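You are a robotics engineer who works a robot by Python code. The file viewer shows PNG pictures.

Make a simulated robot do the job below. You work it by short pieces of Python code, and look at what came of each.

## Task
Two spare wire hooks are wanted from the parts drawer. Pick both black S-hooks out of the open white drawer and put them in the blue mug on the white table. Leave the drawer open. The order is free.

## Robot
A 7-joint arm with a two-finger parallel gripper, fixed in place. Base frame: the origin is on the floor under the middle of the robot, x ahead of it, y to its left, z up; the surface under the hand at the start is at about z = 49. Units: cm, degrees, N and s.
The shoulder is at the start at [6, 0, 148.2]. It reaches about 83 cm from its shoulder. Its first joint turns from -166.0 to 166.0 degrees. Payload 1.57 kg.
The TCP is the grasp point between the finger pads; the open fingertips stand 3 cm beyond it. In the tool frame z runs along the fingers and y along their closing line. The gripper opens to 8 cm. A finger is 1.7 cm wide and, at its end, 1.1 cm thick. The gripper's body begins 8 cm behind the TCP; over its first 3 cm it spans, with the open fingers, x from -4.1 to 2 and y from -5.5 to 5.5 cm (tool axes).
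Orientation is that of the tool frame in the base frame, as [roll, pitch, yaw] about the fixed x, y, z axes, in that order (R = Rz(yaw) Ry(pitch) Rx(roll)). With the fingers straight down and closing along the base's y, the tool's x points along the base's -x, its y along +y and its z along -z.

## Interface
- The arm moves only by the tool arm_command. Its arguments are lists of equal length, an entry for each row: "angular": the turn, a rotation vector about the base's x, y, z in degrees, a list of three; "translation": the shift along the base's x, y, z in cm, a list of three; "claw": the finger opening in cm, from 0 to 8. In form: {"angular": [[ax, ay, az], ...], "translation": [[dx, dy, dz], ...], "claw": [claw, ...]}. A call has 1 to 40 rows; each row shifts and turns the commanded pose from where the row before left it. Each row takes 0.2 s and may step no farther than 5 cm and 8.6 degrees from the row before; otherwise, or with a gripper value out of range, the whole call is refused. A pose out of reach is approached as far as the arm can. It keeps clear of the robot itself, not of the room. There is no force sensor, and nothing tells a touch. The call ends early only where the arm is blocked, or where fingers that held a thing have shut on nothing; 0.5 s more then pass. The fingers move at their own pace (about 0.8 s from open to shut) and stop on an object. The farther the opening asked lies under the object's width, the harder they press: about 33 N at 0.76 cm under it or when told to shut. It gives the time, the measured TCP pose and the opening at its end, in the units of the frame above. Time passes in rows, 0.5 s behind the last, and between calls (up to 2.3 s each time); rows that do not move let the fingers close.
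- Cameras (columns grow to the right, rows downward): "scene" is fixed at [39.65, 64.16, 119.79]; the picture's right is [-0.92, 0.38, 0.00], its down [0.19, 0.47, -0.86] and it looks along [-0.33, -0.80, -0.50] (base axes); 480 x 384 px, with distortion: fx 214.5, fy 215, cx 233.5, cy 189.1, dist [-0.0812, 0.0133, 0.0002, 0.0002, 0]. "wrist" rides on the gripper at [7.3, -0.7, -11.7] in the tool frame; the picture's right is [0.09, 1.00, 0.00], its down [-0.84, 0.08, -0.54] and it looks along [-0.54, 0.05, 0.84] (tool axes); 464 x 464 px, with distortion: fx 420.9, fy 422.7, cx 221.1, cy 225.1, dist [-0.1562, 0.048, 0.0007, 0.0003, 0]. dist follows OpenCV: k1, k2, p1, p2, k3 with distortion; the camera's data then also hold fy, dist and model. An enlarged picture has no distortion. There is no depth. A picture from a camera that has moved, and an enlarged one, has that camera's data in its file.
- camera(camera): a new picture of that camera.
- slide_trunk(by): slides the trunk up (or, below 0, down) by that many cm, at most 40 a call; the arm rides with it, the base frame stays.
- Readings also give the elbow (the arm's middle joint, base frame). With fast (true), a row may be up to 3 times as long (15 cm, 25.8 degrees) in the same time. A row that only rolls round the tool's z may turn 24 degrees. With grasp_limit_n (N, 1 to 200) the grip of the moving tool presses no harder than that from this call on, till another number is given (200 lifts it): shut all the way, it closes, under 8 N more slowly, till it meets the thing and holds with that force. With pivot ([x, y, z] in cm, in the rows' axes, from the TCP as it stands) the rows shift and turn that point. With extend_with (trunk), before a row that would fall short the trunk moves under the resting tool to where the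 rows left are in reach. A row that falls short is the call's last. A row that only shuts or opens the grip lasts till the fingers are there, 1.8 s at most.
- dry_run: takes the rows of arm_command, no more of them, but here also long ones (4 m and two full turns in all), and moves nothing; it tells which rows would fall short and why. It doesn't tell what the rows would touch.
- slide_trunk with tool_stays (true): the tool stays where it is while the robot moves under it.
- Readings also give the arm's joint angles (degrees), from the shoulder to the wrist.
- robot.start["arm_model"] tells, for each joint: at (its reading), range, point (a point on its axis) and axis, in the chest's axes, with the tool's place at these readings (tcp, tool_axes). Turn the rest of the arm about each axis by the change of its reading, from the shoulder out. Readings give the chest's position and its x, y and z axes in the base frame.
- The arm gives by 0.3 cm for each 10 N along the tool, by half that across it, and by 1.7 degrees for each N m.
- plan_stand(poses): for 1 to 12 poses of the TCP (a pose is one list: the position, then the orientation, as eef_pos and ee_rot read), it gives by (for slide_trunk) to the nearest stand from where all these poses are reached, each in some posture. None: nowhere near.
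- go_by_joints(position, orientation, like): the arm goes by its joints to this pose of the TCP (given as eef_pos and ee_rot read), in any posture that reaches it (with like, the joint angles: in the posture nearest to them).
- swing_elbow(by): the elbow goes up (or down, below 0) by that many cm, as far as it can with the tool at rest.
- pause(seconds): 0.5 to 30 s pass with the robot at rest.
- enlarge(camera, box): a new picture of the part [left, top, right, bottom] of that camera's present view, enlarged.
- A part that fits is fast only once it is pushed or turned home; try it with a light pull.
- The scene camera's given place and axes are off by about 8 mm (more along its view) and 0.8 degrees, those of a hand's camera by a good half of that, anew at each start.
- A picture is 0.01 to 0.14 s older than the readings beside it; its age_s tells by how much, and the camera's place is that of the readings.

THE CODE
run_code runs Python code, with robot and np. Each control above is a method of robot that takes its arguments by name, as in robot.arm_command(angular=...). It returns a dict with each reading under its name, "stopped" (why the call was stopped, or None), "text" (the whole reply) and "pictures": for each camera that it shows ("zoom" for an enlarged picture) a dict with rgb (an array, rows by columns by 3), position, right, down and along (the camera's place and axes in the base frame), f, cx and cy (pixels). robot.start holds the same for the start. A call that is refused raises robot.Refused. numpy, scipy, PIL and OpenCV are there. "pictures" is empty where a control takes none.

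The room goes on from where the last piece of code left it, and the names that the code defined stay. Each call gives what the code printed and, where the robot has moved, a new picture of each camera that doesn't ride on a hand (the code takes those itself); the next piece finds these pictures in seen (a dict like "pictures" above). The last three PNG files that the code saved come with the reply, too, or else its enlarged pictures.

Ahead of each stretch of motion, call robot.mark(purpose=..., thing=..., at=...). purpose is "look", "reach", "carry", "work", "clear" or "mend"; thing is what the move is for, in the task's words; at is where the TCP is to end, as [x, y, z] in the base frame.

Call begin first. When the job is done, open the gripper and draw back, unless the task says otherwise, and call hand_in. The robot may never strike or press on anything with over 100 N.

Request:
begin()

```text
The code runs in /workdir/runs/start0.
clock: 0.0
eef_pos: [49.16, 5.84, 110.16]
ee_rot: [-179.9, 0.0, 180.0]
finger_gap: 7.99
joint angles: [11.1, 26.5, -25.1, 91.3, 12.1, -115.2, 16.8]
elbow: [22.26, -1.79, 122.57]
trunk travel left (down, up): [-85.7, 13.3]
chest position: [0.05, 0.07, 148.22]
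chest axes: [[1.0, 0.0, 0.0], [0.0, 1.0, 0.0], [0.0, 0.0, 1.0]]
at 0 s; pictures: scene
```

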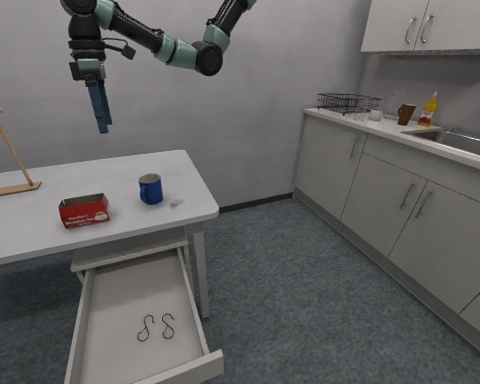

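```python
from PIL import Image
import cv2
print({k:v for k,v in robot.start.items() if k!='pictures'})
r=robot.camera(camera='wrist')
w0=r['pictures']['wrist']
print({k:v for k,v in w0.items() if k!='rgb'})
Image.fromarray(w0['rgb']).resize((928,928),Image.LANCZOS).save('w0.png')
r=robot.enlarge(camera='scene',box=[110,290,200,362]); z1=r['pictures']['zoom']
print({k:v for k,v in z1.items() if k!='rgb'}, z1['rgb'].shape)
Image.fromarray(z1['rgb']).save('z1.png')
r=robot.enlarge(camera='scene',box=[0,130,280,384]); z2=r['pictures']['zoom']
Image.fromarray(z2['rgb']).save('z2.png')
print({k:v for k,v in z2.items() if k!='rgb'}, z2['rgb'].shape)
```

```text
{'stopped': None, 'text': 'clock: 0.0\neef_pos: [49.16, 5.84, 110.16]\nee_rot: [-179.9, 0.0, 180.0]\nfinger_gap: 7.99\njoint angles: [11.1, 26.5, -25.1, 91.3, 12.1, -115.2, 16.8]\nelbow: [22.26, -1.79, 122.57]\ntrunk travel left (down, up): [-85.7, 13.3]\nchest position: [0.05, 0.07, 148.22]\nchest axes: [[1.0, 0.0, 0.0], [0.0, 1.0, 0.0], [0.0, 0.0, 1.0]]', 'clock': 0.0, 'eef_pos': [49.16, 5.84, 110.16], 'ee_rot': [-179.9, 0.0, 180.0], 'finger_gap': 7.99, 'joint angles': [11.1, 26.5, -25.1, 91.3, 12.1, -115.2, 16.8], 'elbow': [22.26, -1.79, 122.57], 'trunk travel left (down, up)': [-85.7, 13.3], 'chest position': [0.05, 0.07, 148.22], 'chest axes': [[1.0, 0.0, 0.0], [0.0, 1.0, 0.0], [0.0, 0.0, 1.0]], 'arm_model': {'at': [11.08, 26.51, -25.08, 91.35, 12.06, -115.17, 16.83], 'range': [[-164.0, 164.0], [-66.0, 124.0], [-147.0, 147.0], [2.0, 147.0], [-164.0, 164.0], [-115.0, 115.0], [-172.0, 172.0]], 'point': [[6.0, 0.0, 9.0], [6.0, 0.0, 0.0], [9.94, -0.77, -8.05], [21.79, -1.79, -25.62], [31.5, 0.49, -24.22], [49.17, 5.84, -15.54], [49.17, 5.83, -22.54]], 'axis': [[0.0, 0.0, -1.0], [-0.1922, -0.9814, 0.0], [0.4381, -0.0858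, -0.8948], [0.1981, -0.9617, 0.1892], [0.8663, 0.2621, 0.4252], [0.2896, -0.9572, 0.0001], [0.0, -0.0001, -1.0]], 'slides': [False, False, False, False, False, False, False], 'tcp': [49.17, 5.83, -38.04], 'tool_axes': [[-1.0, 0.0, 0.0], [0.0, 1.0, -0.0001], [0.0, -0.0001, -1.0]]}}
{'position': array([ 41.81,   5.3 , 121.87]), 'right': array([-9.03e-02,  9.96e-01, -1.00e-04]), 'down': array([0.8375, 0.076 , 0.5412]), 'along': array([ 0.539 ,  0.0489, -0.8409]), 'f': 420.9, 'cx': 221.1, 'cy': 225.1, 'fy': 422.7, 'dist': array([-0.1562,  0.048 ,  0.0007,  0.0003,  0.    ]), 'model': 'radial', 'age_s': 0.022}
{'position': array([ 39.65,  64.16, 119.79]), 'right': array([-0.9246,  0.3808,  0.    ]), 'down': array([ 0.1917,  0.4654, -0.8641]), 'along': array([-0.3291, -0.799 , -0.5034]), 'f': 982.8, 'cx': 624.3, 'cy': -470.7, 'age_s': 0.051} (384, 480, 3)
{'position': array([ 39.65,  64.16, 119.79]), 'right': array([-0.9246,  0.3808,  0.    ]), 'down': array([ 0.1917,  0.4654, -0.8641]), 'along': array([-0.3291, -0.799 , -0.5034]), 'f': 287.7, 'cx': 378.0, 'cy': 87.3, 'age_s': 0.051} (384, 480, 3)
at 0 s; pictures: w0.png, z1.png, z2.png
```

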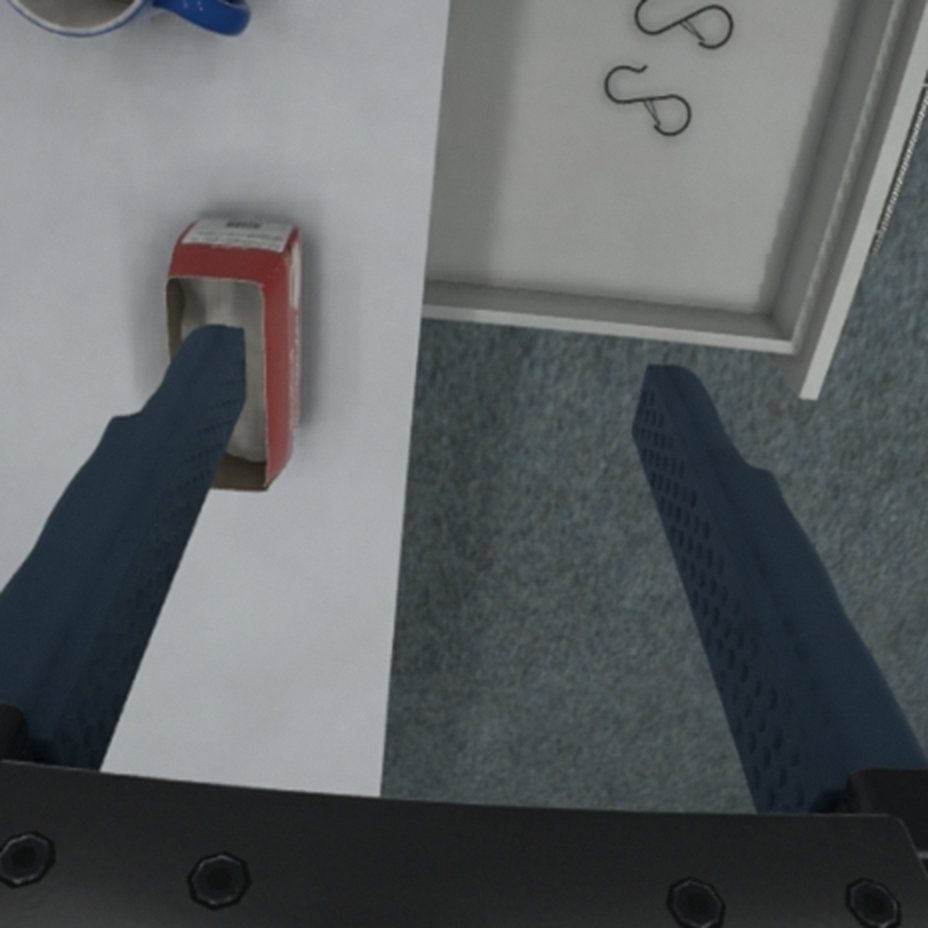

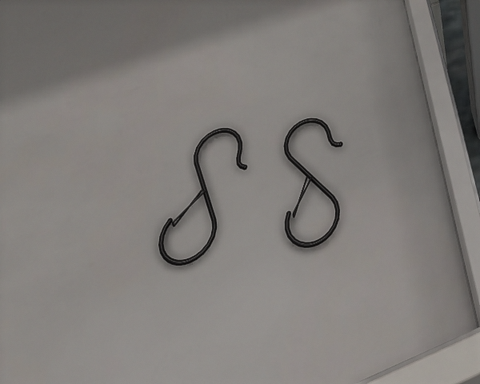

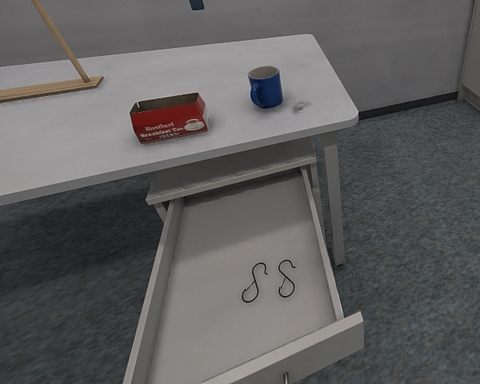

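```python
r=robot.enlarge(camera='wrist',box=[285,0,385,100]); z3=r['pictures']['zoom']
print({k:v for k,v in z3.items() if k!='rgb'}, z3['rgb'].shape)
def save(p,name,s=2):
    im=Image.fromarray(p['rgb']); im.resize((im.width*s,im.height*s),Image.LANCZOS).save(name)
save(z3,'z3.png')
r=robot.enlarge(camera='scene',box=[120,160,200,224]); z4=r['pictures']['zoom']
save(z4,'z4.png')
save(z1,'z1.png')
```

```text
{'position': array([ 41.81,   5.3 , 121.87]), 'right': array([-9.03e-02,  9.96e-01, -1.00e-04]), 'down': array([0.8375, 0.076 , 0.5412]), 'along': array([ 0.539 ,  0.0489, -0.8409]), 'f': 1720.7, 'cx': -259.6, 'cy': 982.3, 'age_s': 0.022} (464, 464, 3)
at 0 s; pictures: z3.png, z4.png, z1.png
```

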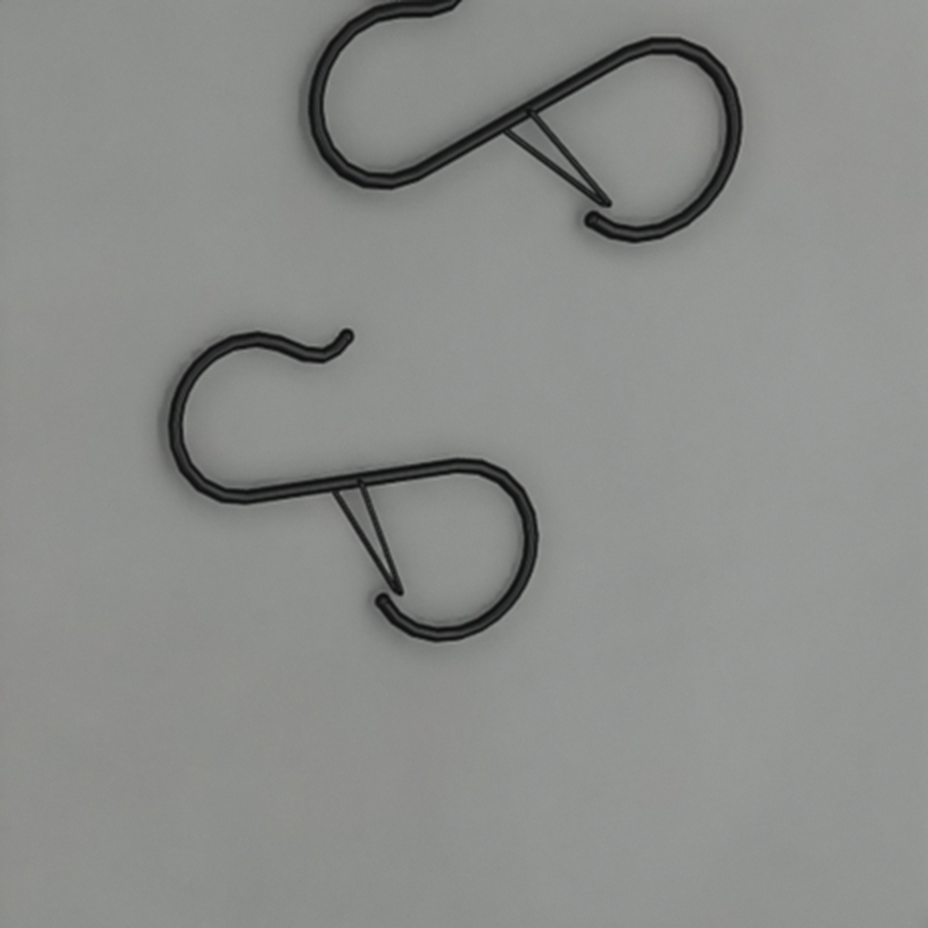

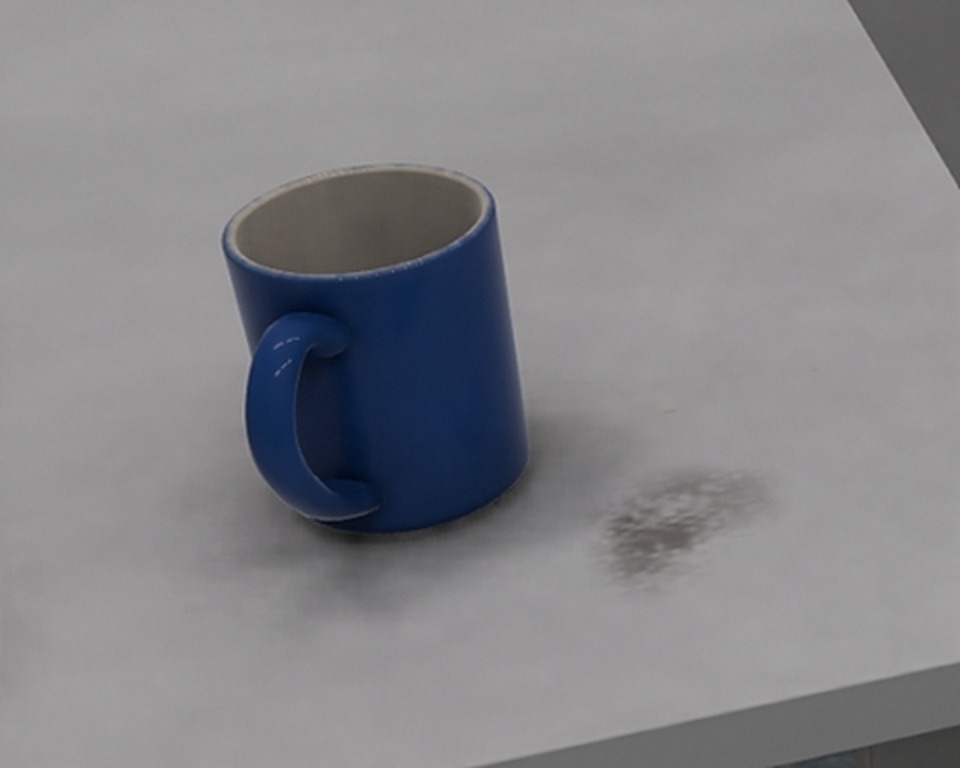

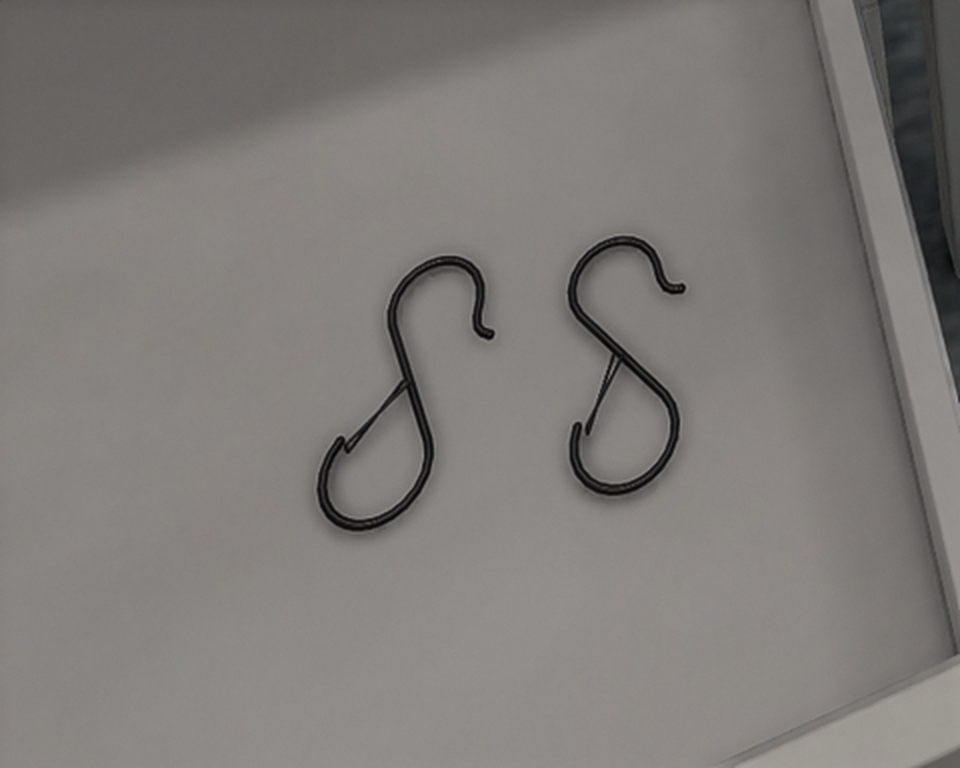

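```python
def ray(p,u,v,s=1):
    u=(u+0.5)/s-0.5; v=(v+0.5)/s-0.5
    if 'dist' in p:
        K=np.array([[p['f'],0,p['cx']],[0,p.get('fy',p['f']),p['cy']],[0,0,1]])
        x,y=cv2.undistortPointsIter(np.array([[[u,v]]],float),K,np.array(p['dist'],float),None,None,(3,100,1e-9))[0,0]
    else:
        x=(u-p['cx'])/p['f']; y=(v-p['cy'])/p['f']
    d=np.array(p['along'])+x*np.array(p['right'])+y*np.array(p['down'])
    return np.array(p['position'],float), d/np.linalg.norm(d)
def tri(*rays):
    A=np.zeros((3,3));b=np.zeros(3)
    for o,d in rays:
        M=np.eye(3)-np.outer(d,d);A+=M;b+=M@o
    X=np.linalg.solve(A,b)
    return X.round(2),[round(float(np.linalg.norm(np.cross(X-o,d))),2) for o,d in rays]
def onz(r,z):
    o,d=r; return (o+d*(z-o[2])/d[2]).round(2)
def proj(p,X,s=1):
    X=np.atleast_2d(X)-np.array(p['position'])
    c=np.stack([X@p['right'],X@p['down'],X@p['along']],1)
    K=np.array([[p['f'],0,p['cx']],[0,p.get('fy',p['f']),p['cy']],[0,0,1]])
    uv=cv2.projectPoints(c,np.zeros(3),np.zeros(3),K,np.array(p.get('dist',np.zeros(5)),float))[0][:,0]
    return (uv+0.5)*s-0.5
print('A open tip',tri(ray(z3,347,336,2),ray(z1,490,334,2)))
print('A gate tip',tri(ray(z3,383,600,2),ray(z1,341,440,2)))
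print('A gate root',tri(ray(z3,361,482,2),ray(z1,408,382,2)))
print('B gate tip',tri(ray(z3,592,218,2),ray(z1,578,427,2)))
print('B gate root',tri(ray(z3,529,112,2),ray(z1,622,356,2)))
s0=robot.camera(camera='scene')['pictures']['scene']
save(s0,'s0.png',3); save(z2,'z2.png',3)
```

```text
A open tip (array([49.55, 22.37, 50.78]), [0.02, 0.02])
A gate tip (array([54.07, 24.06, 51.07]), [0.02, 0.02])
A gate root (array([52.02, 23.12, 51.16]), [0.0, 0.0])
B gate tip (array([47.17, 26.41, 50.87]), [0.03, 0.03])
B gate root (array([45.59, 24.8 , 50.91]), [0.01, 0.01])
at 0 s; pictures: s0.png, z2.png
```

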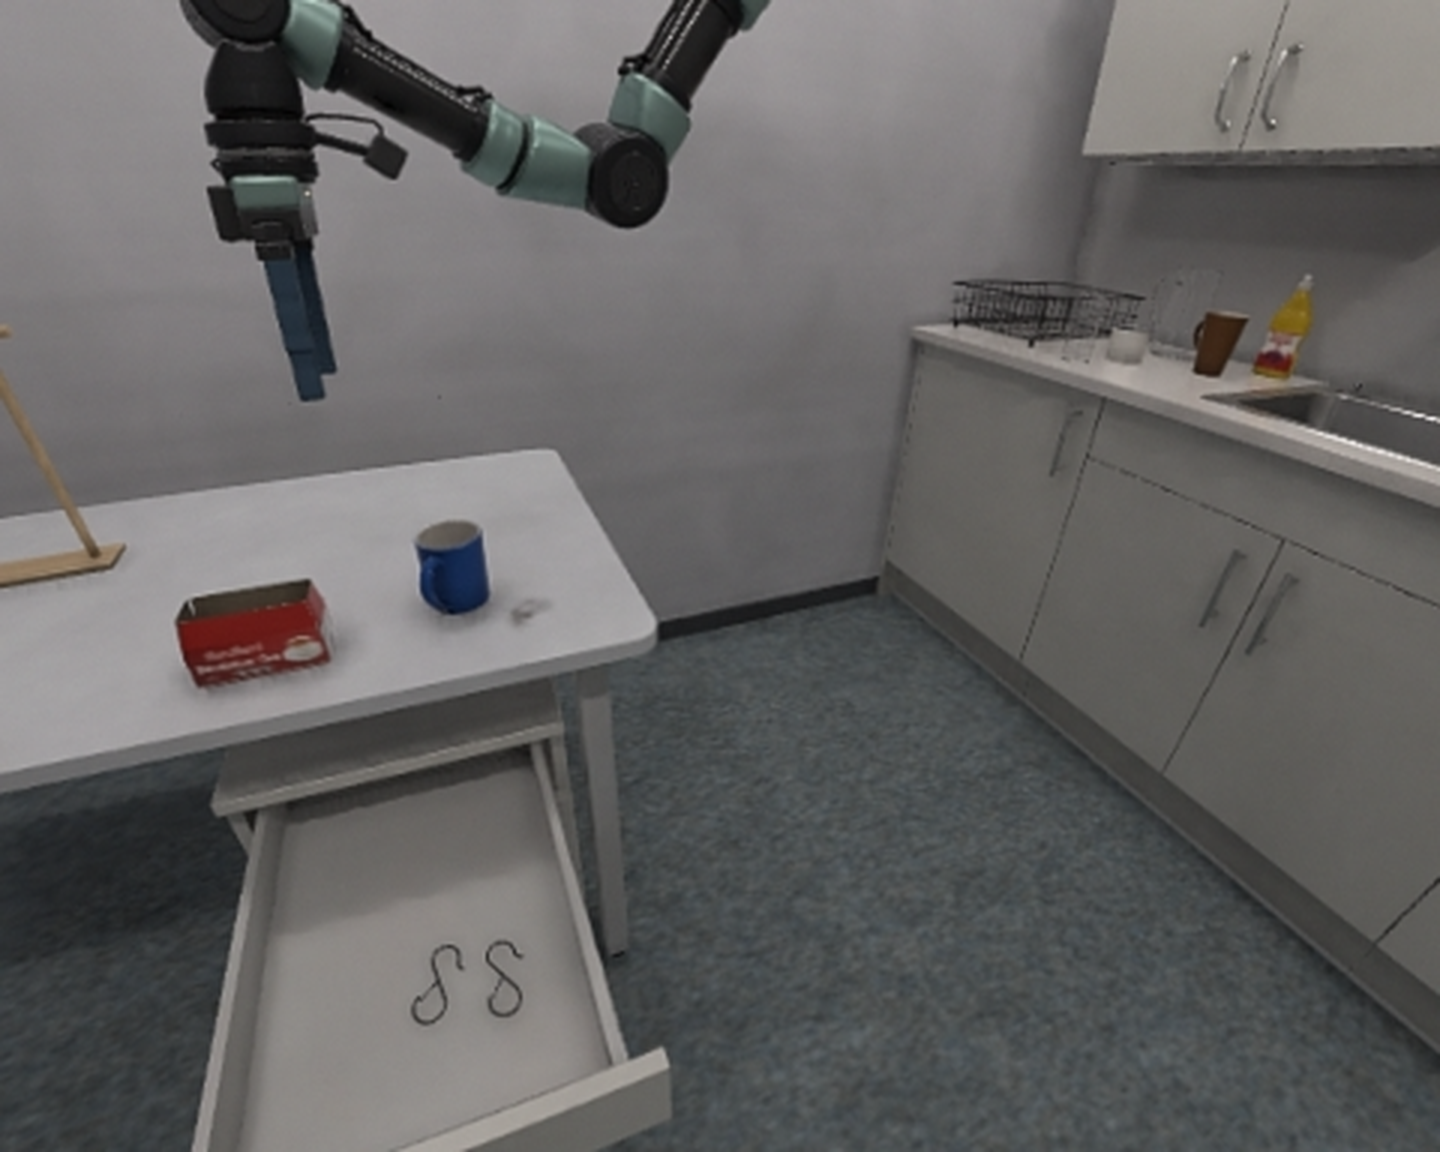

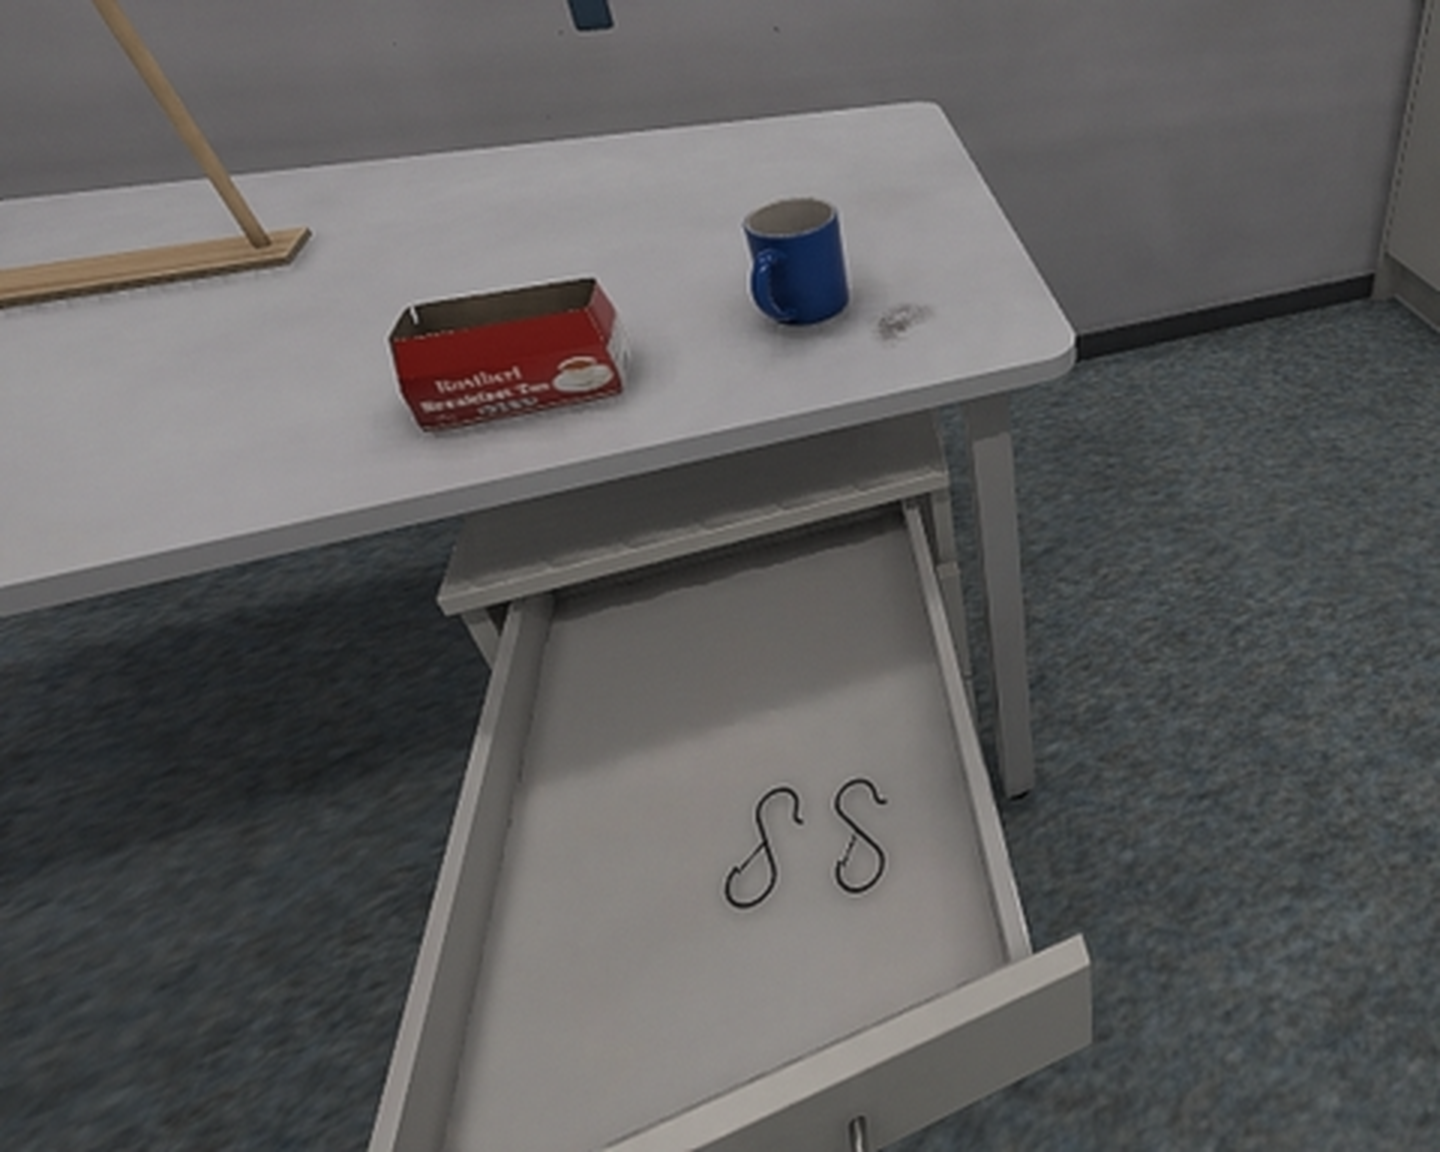

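```python
z5=robot.enlarge(camera='wrist',box=[0,0,260,260])['pictures']['zoom']; save(z5,'z5.png')
z6=robot.enlarge(camera='scene',box=[50,185,120,241])['pictures']['zoom']; save(z6,'z6.png')
z7=robot.enlarge(camera='scene',box=[40,30,175,138])['pictures']['zoom']; save(z7,'z7.png')
```

```text
at 0 s; pictures: z5.png, z6.png, z7.png
```

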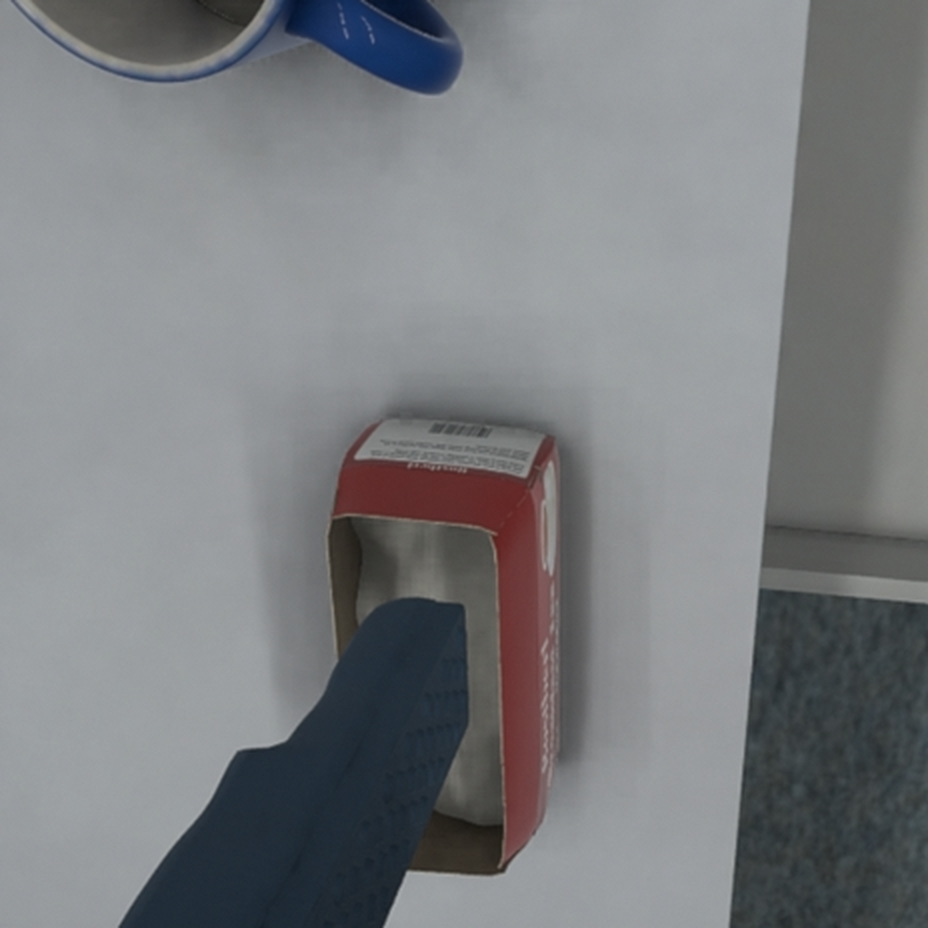

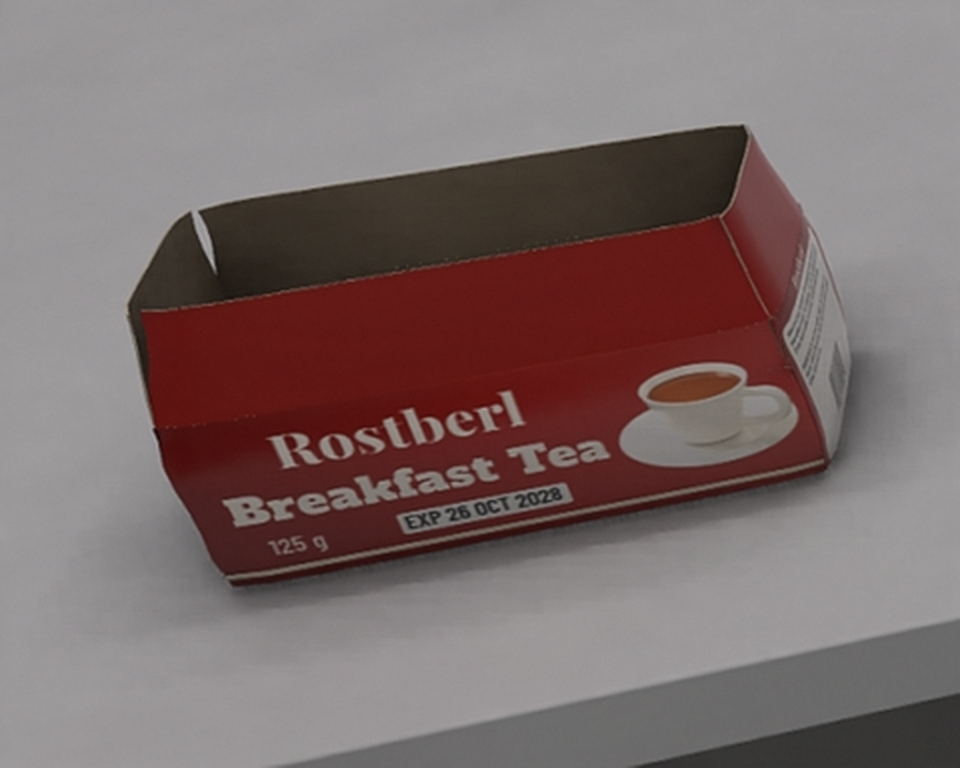

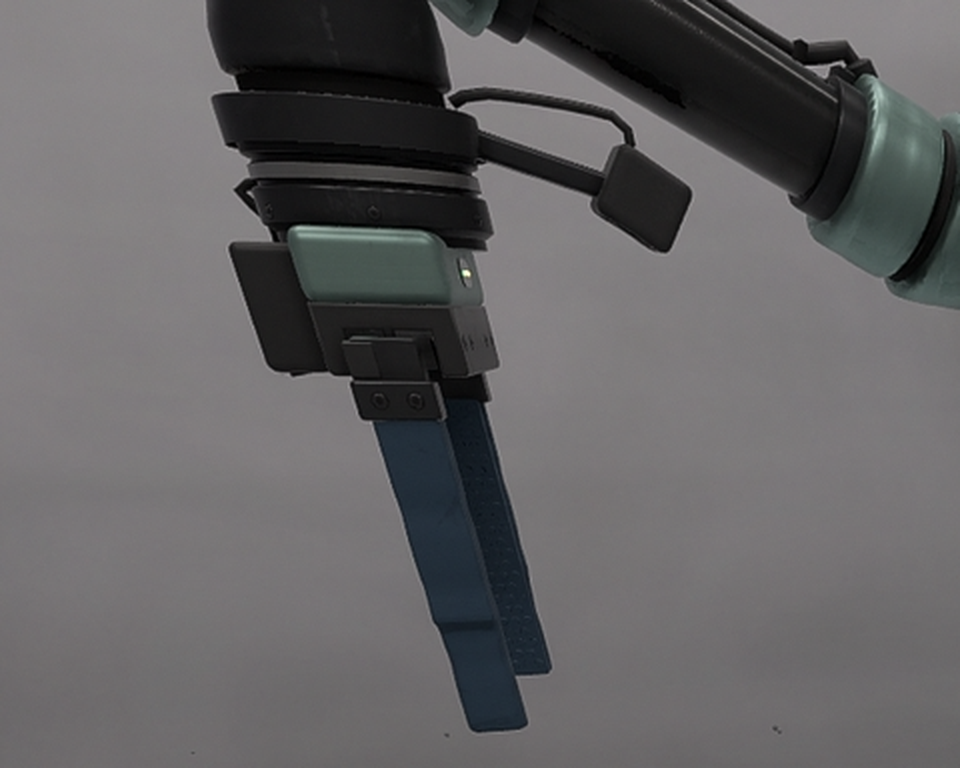

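```python
print('box top near',tri(ray(z5,497,534,2),ray(z6,721,216,2)))
print('box top far',tri(ray(z5,331,517,2),ray(z6,748,126,2)))
print('box bottom',tri(ray(z5,555,438,2),ray(z6,828,471,2)))
print('box mid',tri(ray(z5,531,482,2),ray(z6,773,318,2)))
print('box top +x',tri(ray(z5,502,868,2),ray(z6,142,311,2)))
for zt in (74,75,76):
    print(zt,'table edge wrist',onz(ray(z5,810,0,2),zt),onz(ray(z5,729,927,2),zt),'scene',onz(ray(z2,0,588,3),zt),onz(ray(z2,1040,361,3),zt))
    print('  mug bottom',onz(ray(z4,526,470,2),zt),onz(ray(z4,400,533,2),zt))
for zt in (83,84,85,86):
    P=np.array([onz(ray(z4,u,v,2),zt) for u,v in [(223,243),(260,197),(320,172),(390,163),(460,173),(496,205),(470,241),(410,268),(340,279),(260,271)]])
    Q=np.array([onz(ray(z5,u,v,2),zt) for u,v in [(13,0),(50,38),(100,69),(165,82),(230,66),(265,32),(283,0)]])
    def circ(P):
        A=np.c_[2*P[:,:2],np.ones(len(P))];s=np.linalg.lstsq(A,(P[:,:2]**2).sum(1),rcond=None)[0]
        return s[:2].round(2),np.sqrt(s[2]+s[0]**2+s[1]**2).round(2)
    print(zt,circ(P),circ(Q))
tcp=np.array([49.16,5.84,110.16])
for y in (5.1,4,-4,-5.1):
    print(y,proj(z7,[tcp+[.85,y,-3],tcp+[-.85,y,-3]],2).round(0).tolist(),proj(w0,[tcp+[.85,y,-3],tcp+[-.85,y,-3]],2).round(0).tolist())
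# drawer
for zt in (49,50,51,55,56,57,58):
    print(zt,'wrist: floor corner',onz(ray(w0,757,311,2),zt),'side top',onz(ray(w0,792,343,2),zt),'front top',onz(ray(w0,802,397,2),zt))
    print('    scene side top',onz(ray(z2,1005,960,3),zt),onz(ray(z2,905,503,3),zt),'front',onz(ray(z2,1080,934,3),zt),onz(ray(z2,610,1148,3),zt),'far side top',onz(ray(z2,393,1148,3),zt))
```

```text
box top near (array([57.23, -1.86, 84.16]), [0.2, 0.2])
box top far (array([57.13, -6.56, 84.14]), [0.21, 0.21])
box bottom (array([56.9 , -1.34, 76.29]), [0.21, 0.21])
box mid (array([56.76, -1.35, 81.21]), [0.13, 0.13])
box top +x (array([69.05, -1.95, 84.37]), [0.04, 0.04])
74 table edge wrist [43.85  5.96 74.  ] [78.91  5.81 74.  ] scene [92.63  2.04 74.  ] [24.01  4.18 74.  ]
  mug bottom [ 38.5  -11.67  74.  ] [42.73 -9.34 74.  ]
75 table edge wrist [43.81  5.94 75.  ] [78.14  5.8  75.  ] scene [91.47  3.4  75.  ] [24.35  5.49 75.  ]
  mug bottom [ 38.53 -10.01  75.  ] [42.66 -7.74 75.  ]
76 table edge wrist [43.77  5.93 76.  ] [77.36  5.79 76.  ] scene [90.31  4.75 76.  ] [24.69  6.8  76.  ]
  mug bottom [38.55 -8.35 76.  ] [42.59 -6.13 76.  ]
83 (array([ 41.91, -14.18]), np.float64(4.17)) (array([ 42.82, -10.38]), np.float64(3.9))
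84 (array([ 41.85, -12.05]), np.float64(4.05)) (array([42.8 , -9.98]), np.float64(3.79))
85 (array([41.79, -9.93]), np.float64(3.94)) (array([42.78, -9.57]), np.float64(3.7))
86 (array([41.73, -7.79]), np.float64(3.83)) (array([42.75, -9.17]), np.float64(3.59))
5.1 [[457.0, 741.0], [513.0, 736.0]] [[680.0, 418.0], [701.0, 343.0]]
4 [[462.0, 733.0], [516.0, 728.0]] [[628.0, 414.0], [646.0, 338.0]]
-4 [[490.0, 683.0], [538.0, 679.0]] [[233.0, 382.0], [230.0, 303.0]]
-5.1 [[493.0, 677.0], [540.0, 673.0]] [[179.0, 379.0], [173.0, 299.0]]
49 wrist: floor corner [70.1  37.93 49.  ] side top [73.   42.42 49.  ] front top [78.76 45.34 49.  ]
    scene side top [37.59 35.85 49.  ] [36.85 -9.22 49.  ] front [32.35 36.37 49.  ] [61.55 35.97 49.  ] far side top [73.39 31.09 49.  ]
50 wrist: floor corner [69.72 37.48 50.  ] side top [72.57 41.91 50.  ] front top [78.25 44.79 50.  ]
    scene side top [37.62 36.25 50.  ] [36.89 -8.19 50.  ] front [32.46 36.76 50.  ] [61.24 36.37 50.  ] far side top [72.92 31.56 50.  ]
51 wrist: floor corner [69.33 37.04 51.  ] side top [72.14 41.4  51.  ] front top [77.75 44.24 51.  ]
    scene side top [37.65 36.65 51.  ] [36.93 -7.15 51.  ] front [32.56 37.15 51.  ] [60.93 36.76 51.  ] far side top [72.44 32.03 51.  ]
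55 wrist: floor corner [67.77 35.25 55.  ] side top [70.43 39.36 55.  ] front top [75.72 42.04 55.  ]
    scene side top [37.76 38.25 55.  ] [37.09 -3.   55.  ] front [32.97 38.72 55.  ] [59.69 38.36 55.  ] far side top [70.53 33.89 55.  ]
56 wrist: floor corner [67.39 34.8  56.  ] side top [70.   38.85 56.  ] front top [75.21 41.49 56.  ]
    scene side top [37.79 38.65 56.  ] [37.13 -1.97 56.  ] front [33.08 39.12 56.  ] [59.39 38.76 56.  ] far side top [70.06 34.36 56.  ]
57 wrist: floor corner [67.   34.35 57.  ] side top [69.58 38.34 57.  ] front top [74.71 40.94 57.  ]
    scene side top [37.82 39.05 57.  ] [37.17 -0.93 57.  ] front [33.18 39.51 57.  ] [59.08 39.15 57.  ] far side top [69.58 34.83 57.  ]
58 wrist: floor corner [66.61 33.9  58.  ] side top [69.15 37.83 58.  ] front top [74.2 40.4 58. ]
    scene side top [37.85 39.45 58.  ] [37.21  0.11 58.  ] front [33.28 39.9  58.  ] [58.77 39.55 58.  ] far side top [69.1 35.3 58. ]
at 0 s; pictures: none, as the robot has not moved
```

```python
from scipy.spatial.transform import Rotation as Rot, Slerp
def ortho(p,z,x0,x1,y0,y1,ppc=50):
    xs=np.arange(x0,x1,1/ppc); ys=np.arange(y0,y1,1/ppc)
    X,Y=np.meshgrid(xs,ys,indexing='ij')
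    D=np.stack([X,Y,np.full_like(X,z)],-1)-np.array(p['position'])
    a=D@p['along']; x=(D@p['right'])/a; y=(D@p['down'])/a
    if 'dist' in p:
        k1,k2,p1,p2,k3=p['dist']; r2=x*x+y*y; f=1+k1*r2+k2*r2*r2
        x,y=x*f+2*p1*x*y+p2*(r2+2*x*x), y*f+p1*(r2+2*y*y)+2*p2*x*y
    im=cv2.remap(p['rgb'],(x*p['f']+p['cx']).astype('f'),(y*p.get('fy',p['f'])+p['cy']).astype('f'),cv2.INTER_CUBIC)
    for x in range(int(np.ceil(x0)),int(x1)+1):
        r=int((x-x0)*ppc); cv2.line(im,(0,r),(im.shape[1],r),(190,190,230),1); cv2.putText(im,str(x),(2,r-2),0,0.4,(255,255,0))
    for y in range(int(np.ceil(y0)),int(y1)+1):
        c=int((y-y0)*ppc); cv2.line(im,(c,0),(c,im.shape[0]),(190,190,230),1); cv2.putText(im,str(y),(c+2,12),0,0.4,(255,255,0))
    return im
Image.fromarray(ortho(z1,50.9,40,58,15,33)).save('o1.png')
def Rtool(hdeg,tilt):
    h=np.array([np.cos(np.radians(hdeg)),np.sin(np.radians(hdeg)),0]); t=np.radians(tilt)
    z=h*np.sin(t)+np.array([0,0,-np.cos(t)]); x=h*np.cos(t)+np.array([0,0,np.sin(t)])
    return Rot.from_matrix(np.stack([x,np.cross(z,x),z],1))
def eul(R): return R.as_euler('xyz',degrees=True).round(2).tolist()
print(eul(Rtool(180,0)))
P=[[50.5,20.5,52.3]+eul(Rtool(-120,0)),[45,22,52.3]+eul(Rtool(-95,0)),[42.5,-8,88]+eul(Rtool(-90,65))]
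print(robot.plan_stand(poses=P))
print(robot.dry_run(angular=[[0,0,60]],translation=[[1,15,-10]],claw=[5]))
```

```text
[180.0, 0.0, 180.0]
{'stopped': None, 'text': 'by: -70.0', 'by': -70.0, 'pictures': {}}
{'stopped': None, 'text': 'every row is in reach', 'every row is in reach': '', 'pictures': {}}
at 0 s; pictures: scene, o1.png
```

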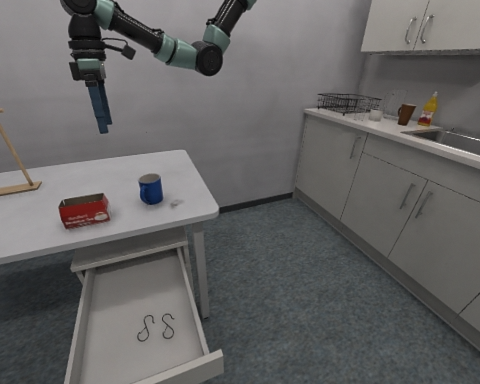

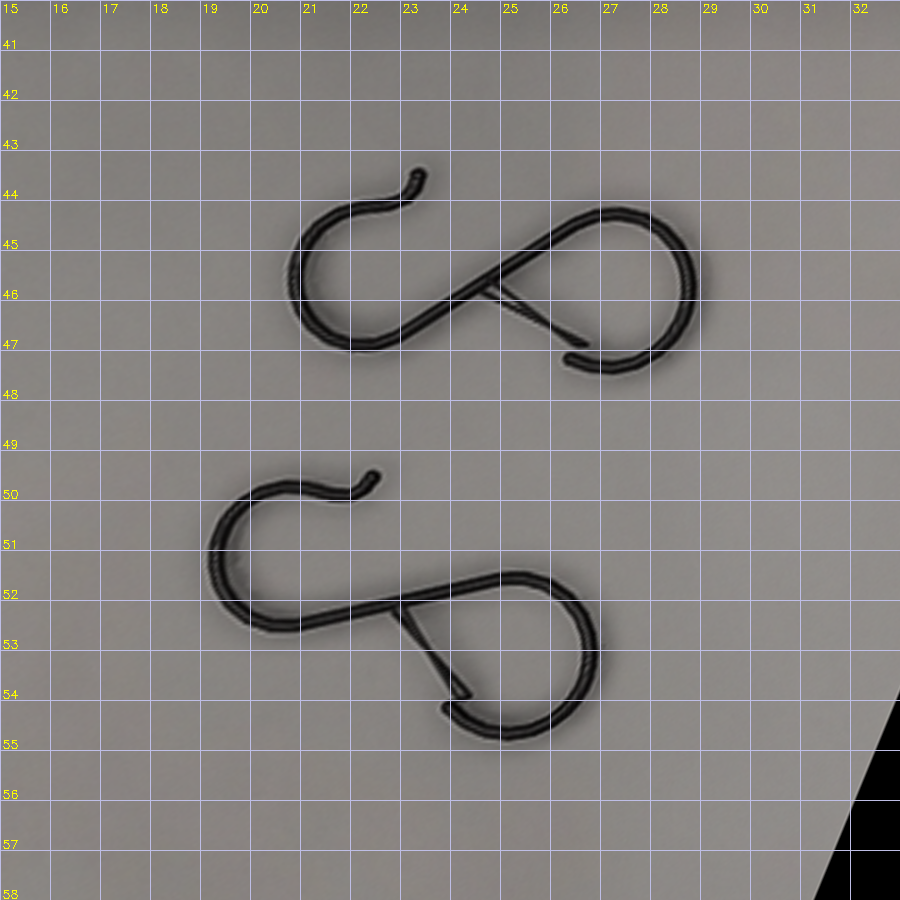

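```python
from scipy.optimize import least_squares
am=robot.start['arm_model']
q0=np.array(am['at']);PT=np.array(am['point']);AX=np.array(am['axis']);AX/=np.linalg.norm(AX,axis=1)[:,None];RG=np.array(am['range'])
def fk(q,cz):
    R=np.eye(3);t=np.zeros(3);pts=[]
    for i in range(7):
        pts.append(R@PT[i]+t)
        Ri=Rot.from_rotvec(AX[i]*np.radians(q[i]-q0[i])).as_matrix()
        t=t+R@(PT[i]-Ri@PT[i]);R=R@Ri
    o=np.array([0,0,cz])
    return R@np.array(am['tcp'])+t+o, R@np.array(am['tool_axes']).T, np.array(pts)+o
def ik(p,R,cz,qi,w=1e-3):
    def f(q):
        a,B,_=fk(q,cz)
        return np.r_[a-p,20*Rot.from_matrix(B@R.as_matrix().T).as_rotvec(),w*(q-qi)]
    s=least_squares(f,np.clip(qi,RG[:,0]+.01,RG[:,1]-.01),bounds=(RG[:,0],RG[:,1]))
    return s.x,np.linalg.norm(s.fun[:6])
def tabledist(pts):
    S=np.concatenate([np.linspace(pts[i],pts[i+1],8) for i in range(1,6)])
    d=np.stack([np.maximum(23-S[:,0],0),np.maximum(S[:,1]-6.5,0),np.maximum(np.maximum(S[:,2]-76.5,72-S[:,2]),0)],1)
    return np.linalg.norm(d,axis=1).min()
print(np.linalg.norm(PT[3]-PT[1]),np.linalg.norm(PT[5]-PT[3]))
for name,p,R in [('A',[51.2,20.6,52.3],Rtool(-113,0)),('B',[45.5,22.2,52.3],Rtool(-93,0)),('mug90',[42.5,-7,88],Rtool(-90,65)),('mug60',[41,-7,88],Rtool(-60,65)),('mug30',[41,-7,88],Rtool(-30,65))]:
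    print(name,robot.plan_stand(poses=[p+eul(R)])['by'])
    for cz in (135,125,115,108,104,100,96):
        q,e=ik(np.array(p),R,cz,q0)
        pts=fk(q,cz)[2]
        if e<1: print('  ',cz,q.round(0),round(e,2),'elbow',pts[3].round(1),'clear',tabledist(pts).round(1))
```

```text
30.14817739101321 30.157713772764673
A -70.0
   108 [-16.  44. -30.  27.  22. -69. -36.] 0.0 elbow [27.4  7.9 88.3] clear 7.2
   104 [-10.  40. -35.  46.  22. -81. -33.] 0.0 elbow [26.4  5.2 82.4] clear 3.2
   100 [ -6.  38. -36.  57.  22. -89. -31.] 0.0 elbow [26.3  4.  78. ] clear 0.2
   96 [ -4.  39. -37.  64.  22. -97. -30.] 0.0 elbow [26.5  3.3 74.2] clear 0.0
B -60.0
   115 [-26.  43. -28.  12.  23. -53. -55.] 0.21 elbow [25.6 11.  94.9] clear 11.6
   108 [ -7.  31. -42.  54.  21. -79. -46.] 0.0 elbow [22.9  4.1 83.4] clear 3.5
   104 [ -3.  30. -44.  65.  20. -87. -45.] 0.0 elbow [22.7  3.  79. ] clear 0.5
   100 [ -1.  30. -45.  73.  21. -95. -44.] 0.0 elbow [22.8  2.3 75.1] clear 0.0
   96 [   1.   31.  -45.   79.   22. -102.  -42.] 0.0 elbow [23.4  1.9 71.5] clear 0.5
mug90 -30.0
   135 [  24.   25.  -71.   64.  -28. -115.  -57.] 0.0 elbow [ 19.5  -2.9 108.2] clear 18.1
   125 [  -2.   12.  -22.   87.  -62. -115.  -87.] 0.0 elbow [14.9  1.4 96.2] clear 18.1
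   115 [ -32.   15.   13.  102.  -77. -115. -109.] 0.0 elbow [15.6  5.  86.9] clear 11.4
   108 [ -35.   22.   18.  108.  -85. -115. -123.] 0.0 elbow [17.9  7.2 81.2] clear 6.5
   104 [ -34.   27.   17.  110.  -90. -115. -130.] 0.0 elbow [19.7  8.3 78.5] clear 4.0
   100 [  25.  122. -121.  111.   93. -115.  -19.] 0.0 elbow [ 31.   -8.7 114.5] clear 18.1
mug60 -20.0
   135 [ -7. -10. -13.  91. -68. -78. -86.] 0.0 elbow [  3.5   0.4 105. ] clear 18.1
   125 [  72.   34. -123.  112.  -35. -115.  -80.] 0.0 elbow [ 13.1 -13.7  99.1] clear 18.1
   115 [  78.   21. -113.  127.  -51. -115. -109.] 0.0 elbow [10.7 -9.  86.6] clear 12.8
   108 [  57.   13.  -85.  134.  -60. -115. -129.] 0.0 elbow [12.4 -4.3 78.9] clear 7.6
   104 [  25.   12.  -51.  137.  -65. -115. -140.] 0.0 elbow [14.6 -1.3 75.1] clear 4.6
   100 [  -2.   17.  -22.  138.  -70. -115. -150.] 0.0 elbow [17.3  1.6 72.1] clear 1.6
   96 [ -15.   24.   -9.  138.  -74. -115. -160.] 0.0 elbow [20.4  4.3 69.9] clear 0.0
mug30 -10.0
   135 [-38. -29.  14. 105. -61. -52. -93.] 0.0 elbow [ -2.9  -7.9 107.3] clear 18.1
   125 [ -38.  -32.   16.  126.  -49.  -61. -111.] 0.0 elbow [-4.2 -9.  98.1] clear 18.1
   115 [  47.   95. -141.  143.    6. -109.  -39.] 0.0 elbow [ 27.8 -20.8 115.2] clear 18.1
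at 0 s; pictures: scene
```

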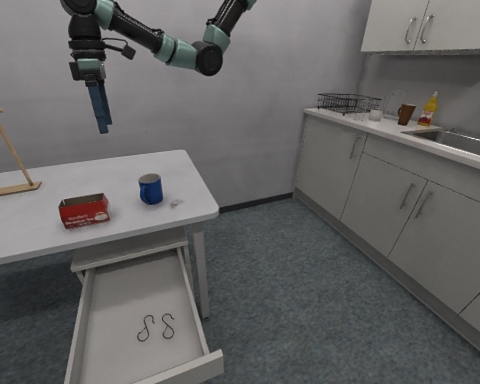

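```python
def elbow_at(p,R,cz,sw):
    S=np.array([6,0,cz]);W=np.array(p)-22.5*R.as_matrix()[:,2];d=np.linalg.norm(W-S);u=(W-S)/d
    dn=np.array([0,0,-1.])+u*u[2];dn/=np.linalg.norm(dn);lf=np.cross(u,dn)
    rr=np.sqrt(max(30.15**2-d*d/4,0))
    return (S+W)/2+rr*(dn*np.cos(np.radians(sw))+lf*np.sin(np.radians(sw)))
def iks(p,R,cz,sw,qi):
    E=elbow_at(p,R,cz,sw)
    def f(q):
        a,B,pts=fk(q,cz)
        return np.r_[a-p,20*Rot.from_matrix(B@R.as_matrix().T).as_rotvec(),0.1*(pts[3]-E)]
    s=least_squares(f,np.clip(qi,RG[:,0]+.01,RG[:,1]-.01),bounds=(RG[:,0],RG[:,1]))
    return s.x,np.linalg.norm(s.fun[:6])
cz=108.2
for name,p,R in [('Ah',[51.2,20.6,62],Rtool(-100,0)),('A',[51.2,20.6,52.],Rtool(-100,0)),('Bh',[45.5,22.2,58],Rtool(-80,0)),('B',[45.5,22.2,52.],Rtool(-80,0)),('up',[48,18,80],Rtool(-85,15)),('mug75',[42.5,-7,88],Rtool(-75,65)),('mug60',[41,-7,88],Rtool(-60,65))]:
    print(name); q=np.array([-25,40,0,50,0,-80,-40.])
    for sw in (0,20,40,60,80,100):
        q,e=iks(np.array(p),R,cz,sw,q)
        pts=fk(q,cz)[2]
        print('  ',sw,q.round(0),round(e,2),'elbow',pts[3].round(1),'clear',tabledist(pts).round(1))
```

```text
Ah
   0 [-25.  35.   0.  60.  -0. -94. -56.] 0.0 elbow [23.8  8.1 85.2] clear 8.4
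   20 [-41.  37.  31.  60. -18. -93. -65.] 0.0 elbow [22.3 12.1 85.9] clear 10.9
   40 [-52.  44.  56.  60. -35. -88. -74.] 0.0 elbow [21.6 15.8 87.8] clear 14.1
   60 [-57.  53.  77.  60. -52. -81. -81.] 0.0 elbow [21.8 18.9 90.8] clear 14.1
   80 [-58.  63.  95.  60. -69. -73. -86.] 0.0 elbow [22.7 21.  94.4] clear 14.1
   100 [-55.  73. 112.  60. -85. -63. -89.] 0.0 elbow [24.4 21.7 98.3] clear 14.1
A
   0 [-25.  45.   0.  22.  -0. -67. -56.] 0.0 elbow [27.1  9.6 89. ] clear 8.7
   20 [-30.  45.  23.  22. -18. -66. -60.] 0.0 elbow [26.8 10.6 89.1] clear 9.8
   40 [-34.  48.  46.  22. -36. -65. -63.] 0.0 elbow [26.7 11.5 89.5] clear 11.1
   60 [-37.  51.  68.  22. -54. -62. -67.] 0.0 elbow [26.8 12.2 90.2] clear 12.1
   80 [-38.  55.  88.  22. -73. -58. -69.] 0.0 elbow [27.2 12.8 90.9] clear 12.8
   100 [-37.  59. 107.  22. -92. -55. -69.] 0.0 elbow [27.7 13.  91.8] clear 13.1
Bh
   0 [-29.  25.   0.  68.  -0. -93. -71.] 0.0 elbow [19.3  7.4 82.2] clear 5.5
   20 [-53.  28.  38.  68. -17. -91. -82.] 0.0 elbow [17.3 11.9 82.9] clear 9.0
   40 [-66.  37.  66.  68. -33. -86. -92.] 0.0 elbow [16.3 16.3 85. ] clear 13.4
   60 [ -70.   48.   85.   68.  -49.  -79. -100.] 0.0 elbow [16.4 20.1 88.3] clear 15.7
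   80 [ -69.   59.  101.   68.  -64.  -70. -107.] 0.0 elbow [17.7 22.7 92.2] clear 15.7
   100 [ -65.   70.  116.   68.  -79.  -59. -111.] 0.0 elbow [20.  24.  96.5] clear 15.7
B
   0 [-29.  27.   0.  53.  -0. -80. -71.] 0.0 elbow [20.2  8.  82.9] clear 5.4
   20 [-47.  30.  34.  53. -16. -78. -80.] 0.0 elbow [18.8 11.3 83.4] clear 8.1
   40 [-58.  36.  61.  53. -32. -75. -88.] 0.0 elbow [18.2 14.7 84.9] clear 11.5
   60 [-62.  45.  82.  53. -48. -69. -95.] 0.0 elbow [18.5 17.5 87.1] clear 14.8
   80 [ -62.   53.  100.   53.  -64.  -62. -100.] 0.0 elbow [19.7 19.6 89.9] clear 15.7
   100 [ -59.   62.  116.   53.  -80.  -53. -104.] 0.0 elbow [21.6 20.7 92.8] clear 15.7
up
   0 [ -61.   50.   49.   85.  -57. -115.  -98.] 0.14 elbow [19.8 20.  90.3] clear 19.6
   20 [ -61.   50.   49.   85.  -57. -115.  -99.] 0.07 elbow [19.8 20.1 90.4] clear 19.7
   40 [ -63.   52.   54.   85.  -61. -113. -100.] 0.0 elbow [19.4 21.1 91.2] clear 21.0
   60 [ -70.   64.   72.   85.  -77. -100. -105.] 0.0 elbow [17.9 24.9 96. ] clear 24.1
   80 [ -73.   78.   88.   85.  -92.  -87. -107.] 0.0 elbow [ 17.5  27.1 101.9] clear 24.1
   100 [ -72.   91.  103.   85. -107.  -73. -104.] 0.0 elbow [ 18.3  27.5 108.1] clear 24.1
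mug75
   0 [ -22.   13.    0.  120.  -75. -112. -128.] 0.0 elbow [14.8  3.6 79.6] clear 6.4
   20 [ -74.   22.   60.  120.  -86.  -94. -131.] 0.0 elbow [12.  11.5 81. ] clear 10.3
   40 [ -86.   38.   80.  120.  -96.  -77. -130.] 0.0 elbow [10.5 18.8 85. ] clear 16.3
   60 [ -87.   56.   92.  120. -108.  -60. -127.] 0.0 elbow [10.2 24.5 91.2] clear 18.1
   80 [ -85.   73.  101.  120. -124.  -45. -117.] 0.0 elbow [11.4 28.1 98.8] clear 18.1
   100 [ -81.   90.  110.  120. -150.  -33.  -97.] 0.0 elbow [ 13.7  29.1 106.9] clear 18.1
mug60
   0 [ -24.    1.    0.  134.  -68. -103. -134.] 0.0 elbow [ 9.5  1.5 78.3] clear 8.4
   20 [-105.   19.   89.  134.  -76.  -86. -140.] 0.0 elbow [ 6.4 10.  79.8] clear 11.6
   40 [-103.   37.   96.  134.  -83.  -67. -143.] 0.0 elbow [ 4.8 18.  84. ] clear 16.5
   60 [-100.   55.  101.  134.  -90.  -49. -145.] 0.0 elbow [ 4.9 24.4 90.6] clear 18.1
   80 [ -95.   73.  107.  134. -100.  -31. -142.] 0.0 elbow [ 6.6 28.6 98.6] clear 18.1
   100 [ -88.   90.  114.  134. -125.  -14. -123.] 0.0 elbow [  9.7  29.9 107.1] clear 18.1
at 0 s; pictures: none, as the robot has not moved
```

```python
RA=Rtool(-100,0)
qh,e=iks(np.array([51.2,20.4,101.0]),RA,148.2,70,np.array([-58,58,86,60,-60,-77,-84.]))
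print(qh.round(1),e)
path=np.array([fk(q0+(qh-q0)*t,148.2)[0] for t in np.linspace(0,1,7)]);print(path.round(1))
assert path[:,2].min()>95
robot.mark(purpose='reach',thing='first black S-hook',at=[51.2,20.6,52.3])
st=robot.go_by_joints(position=[51.2,20.4,101.0],orientation=eul(RA),like=qh.tolist())
print(st['text'])
st1=st
w1=robot.camera(camera='wrist')['pictures']['wrist']; save(w1,'w1.png')
```

```text
[-57.   57.4  86.5  58.  -60.1 -76.  -83.7] 6.136352930908638e-05
[[ 49.2   5.8 110.2]
 [ 55.6   3.  113.1]
 [ 59.7   1.4 114.7]
 [ 61.4   1.9 114.1]
 [ 60.9   5.1 111. ]
 [ 57.6  11.4 106.2]
 [ 51.2  20.4 101. ]]
clock: 3.7
eef_pos: [51.19, 20.32, 100.98]
ee_rot: [-179.7, -0.2, -100.3]
finger_gap: 7.99
joint angles: [-56.9, 55.0, 82.1, 57.9, -56.3, -77.7, -82.0]
elbow: [22.35, 19.14, 131.25]
trunk travel left (down, up): [-85.7, 13.3]
chest position: [0.05, 0.06, 148.26]
chest axes: [[1.0, 0.0, 0.0], [0.0, 1.0, 0.0001], [0.0, -0.0001, 1.0]]
at 4 s; pictures: scene, w1.png
```

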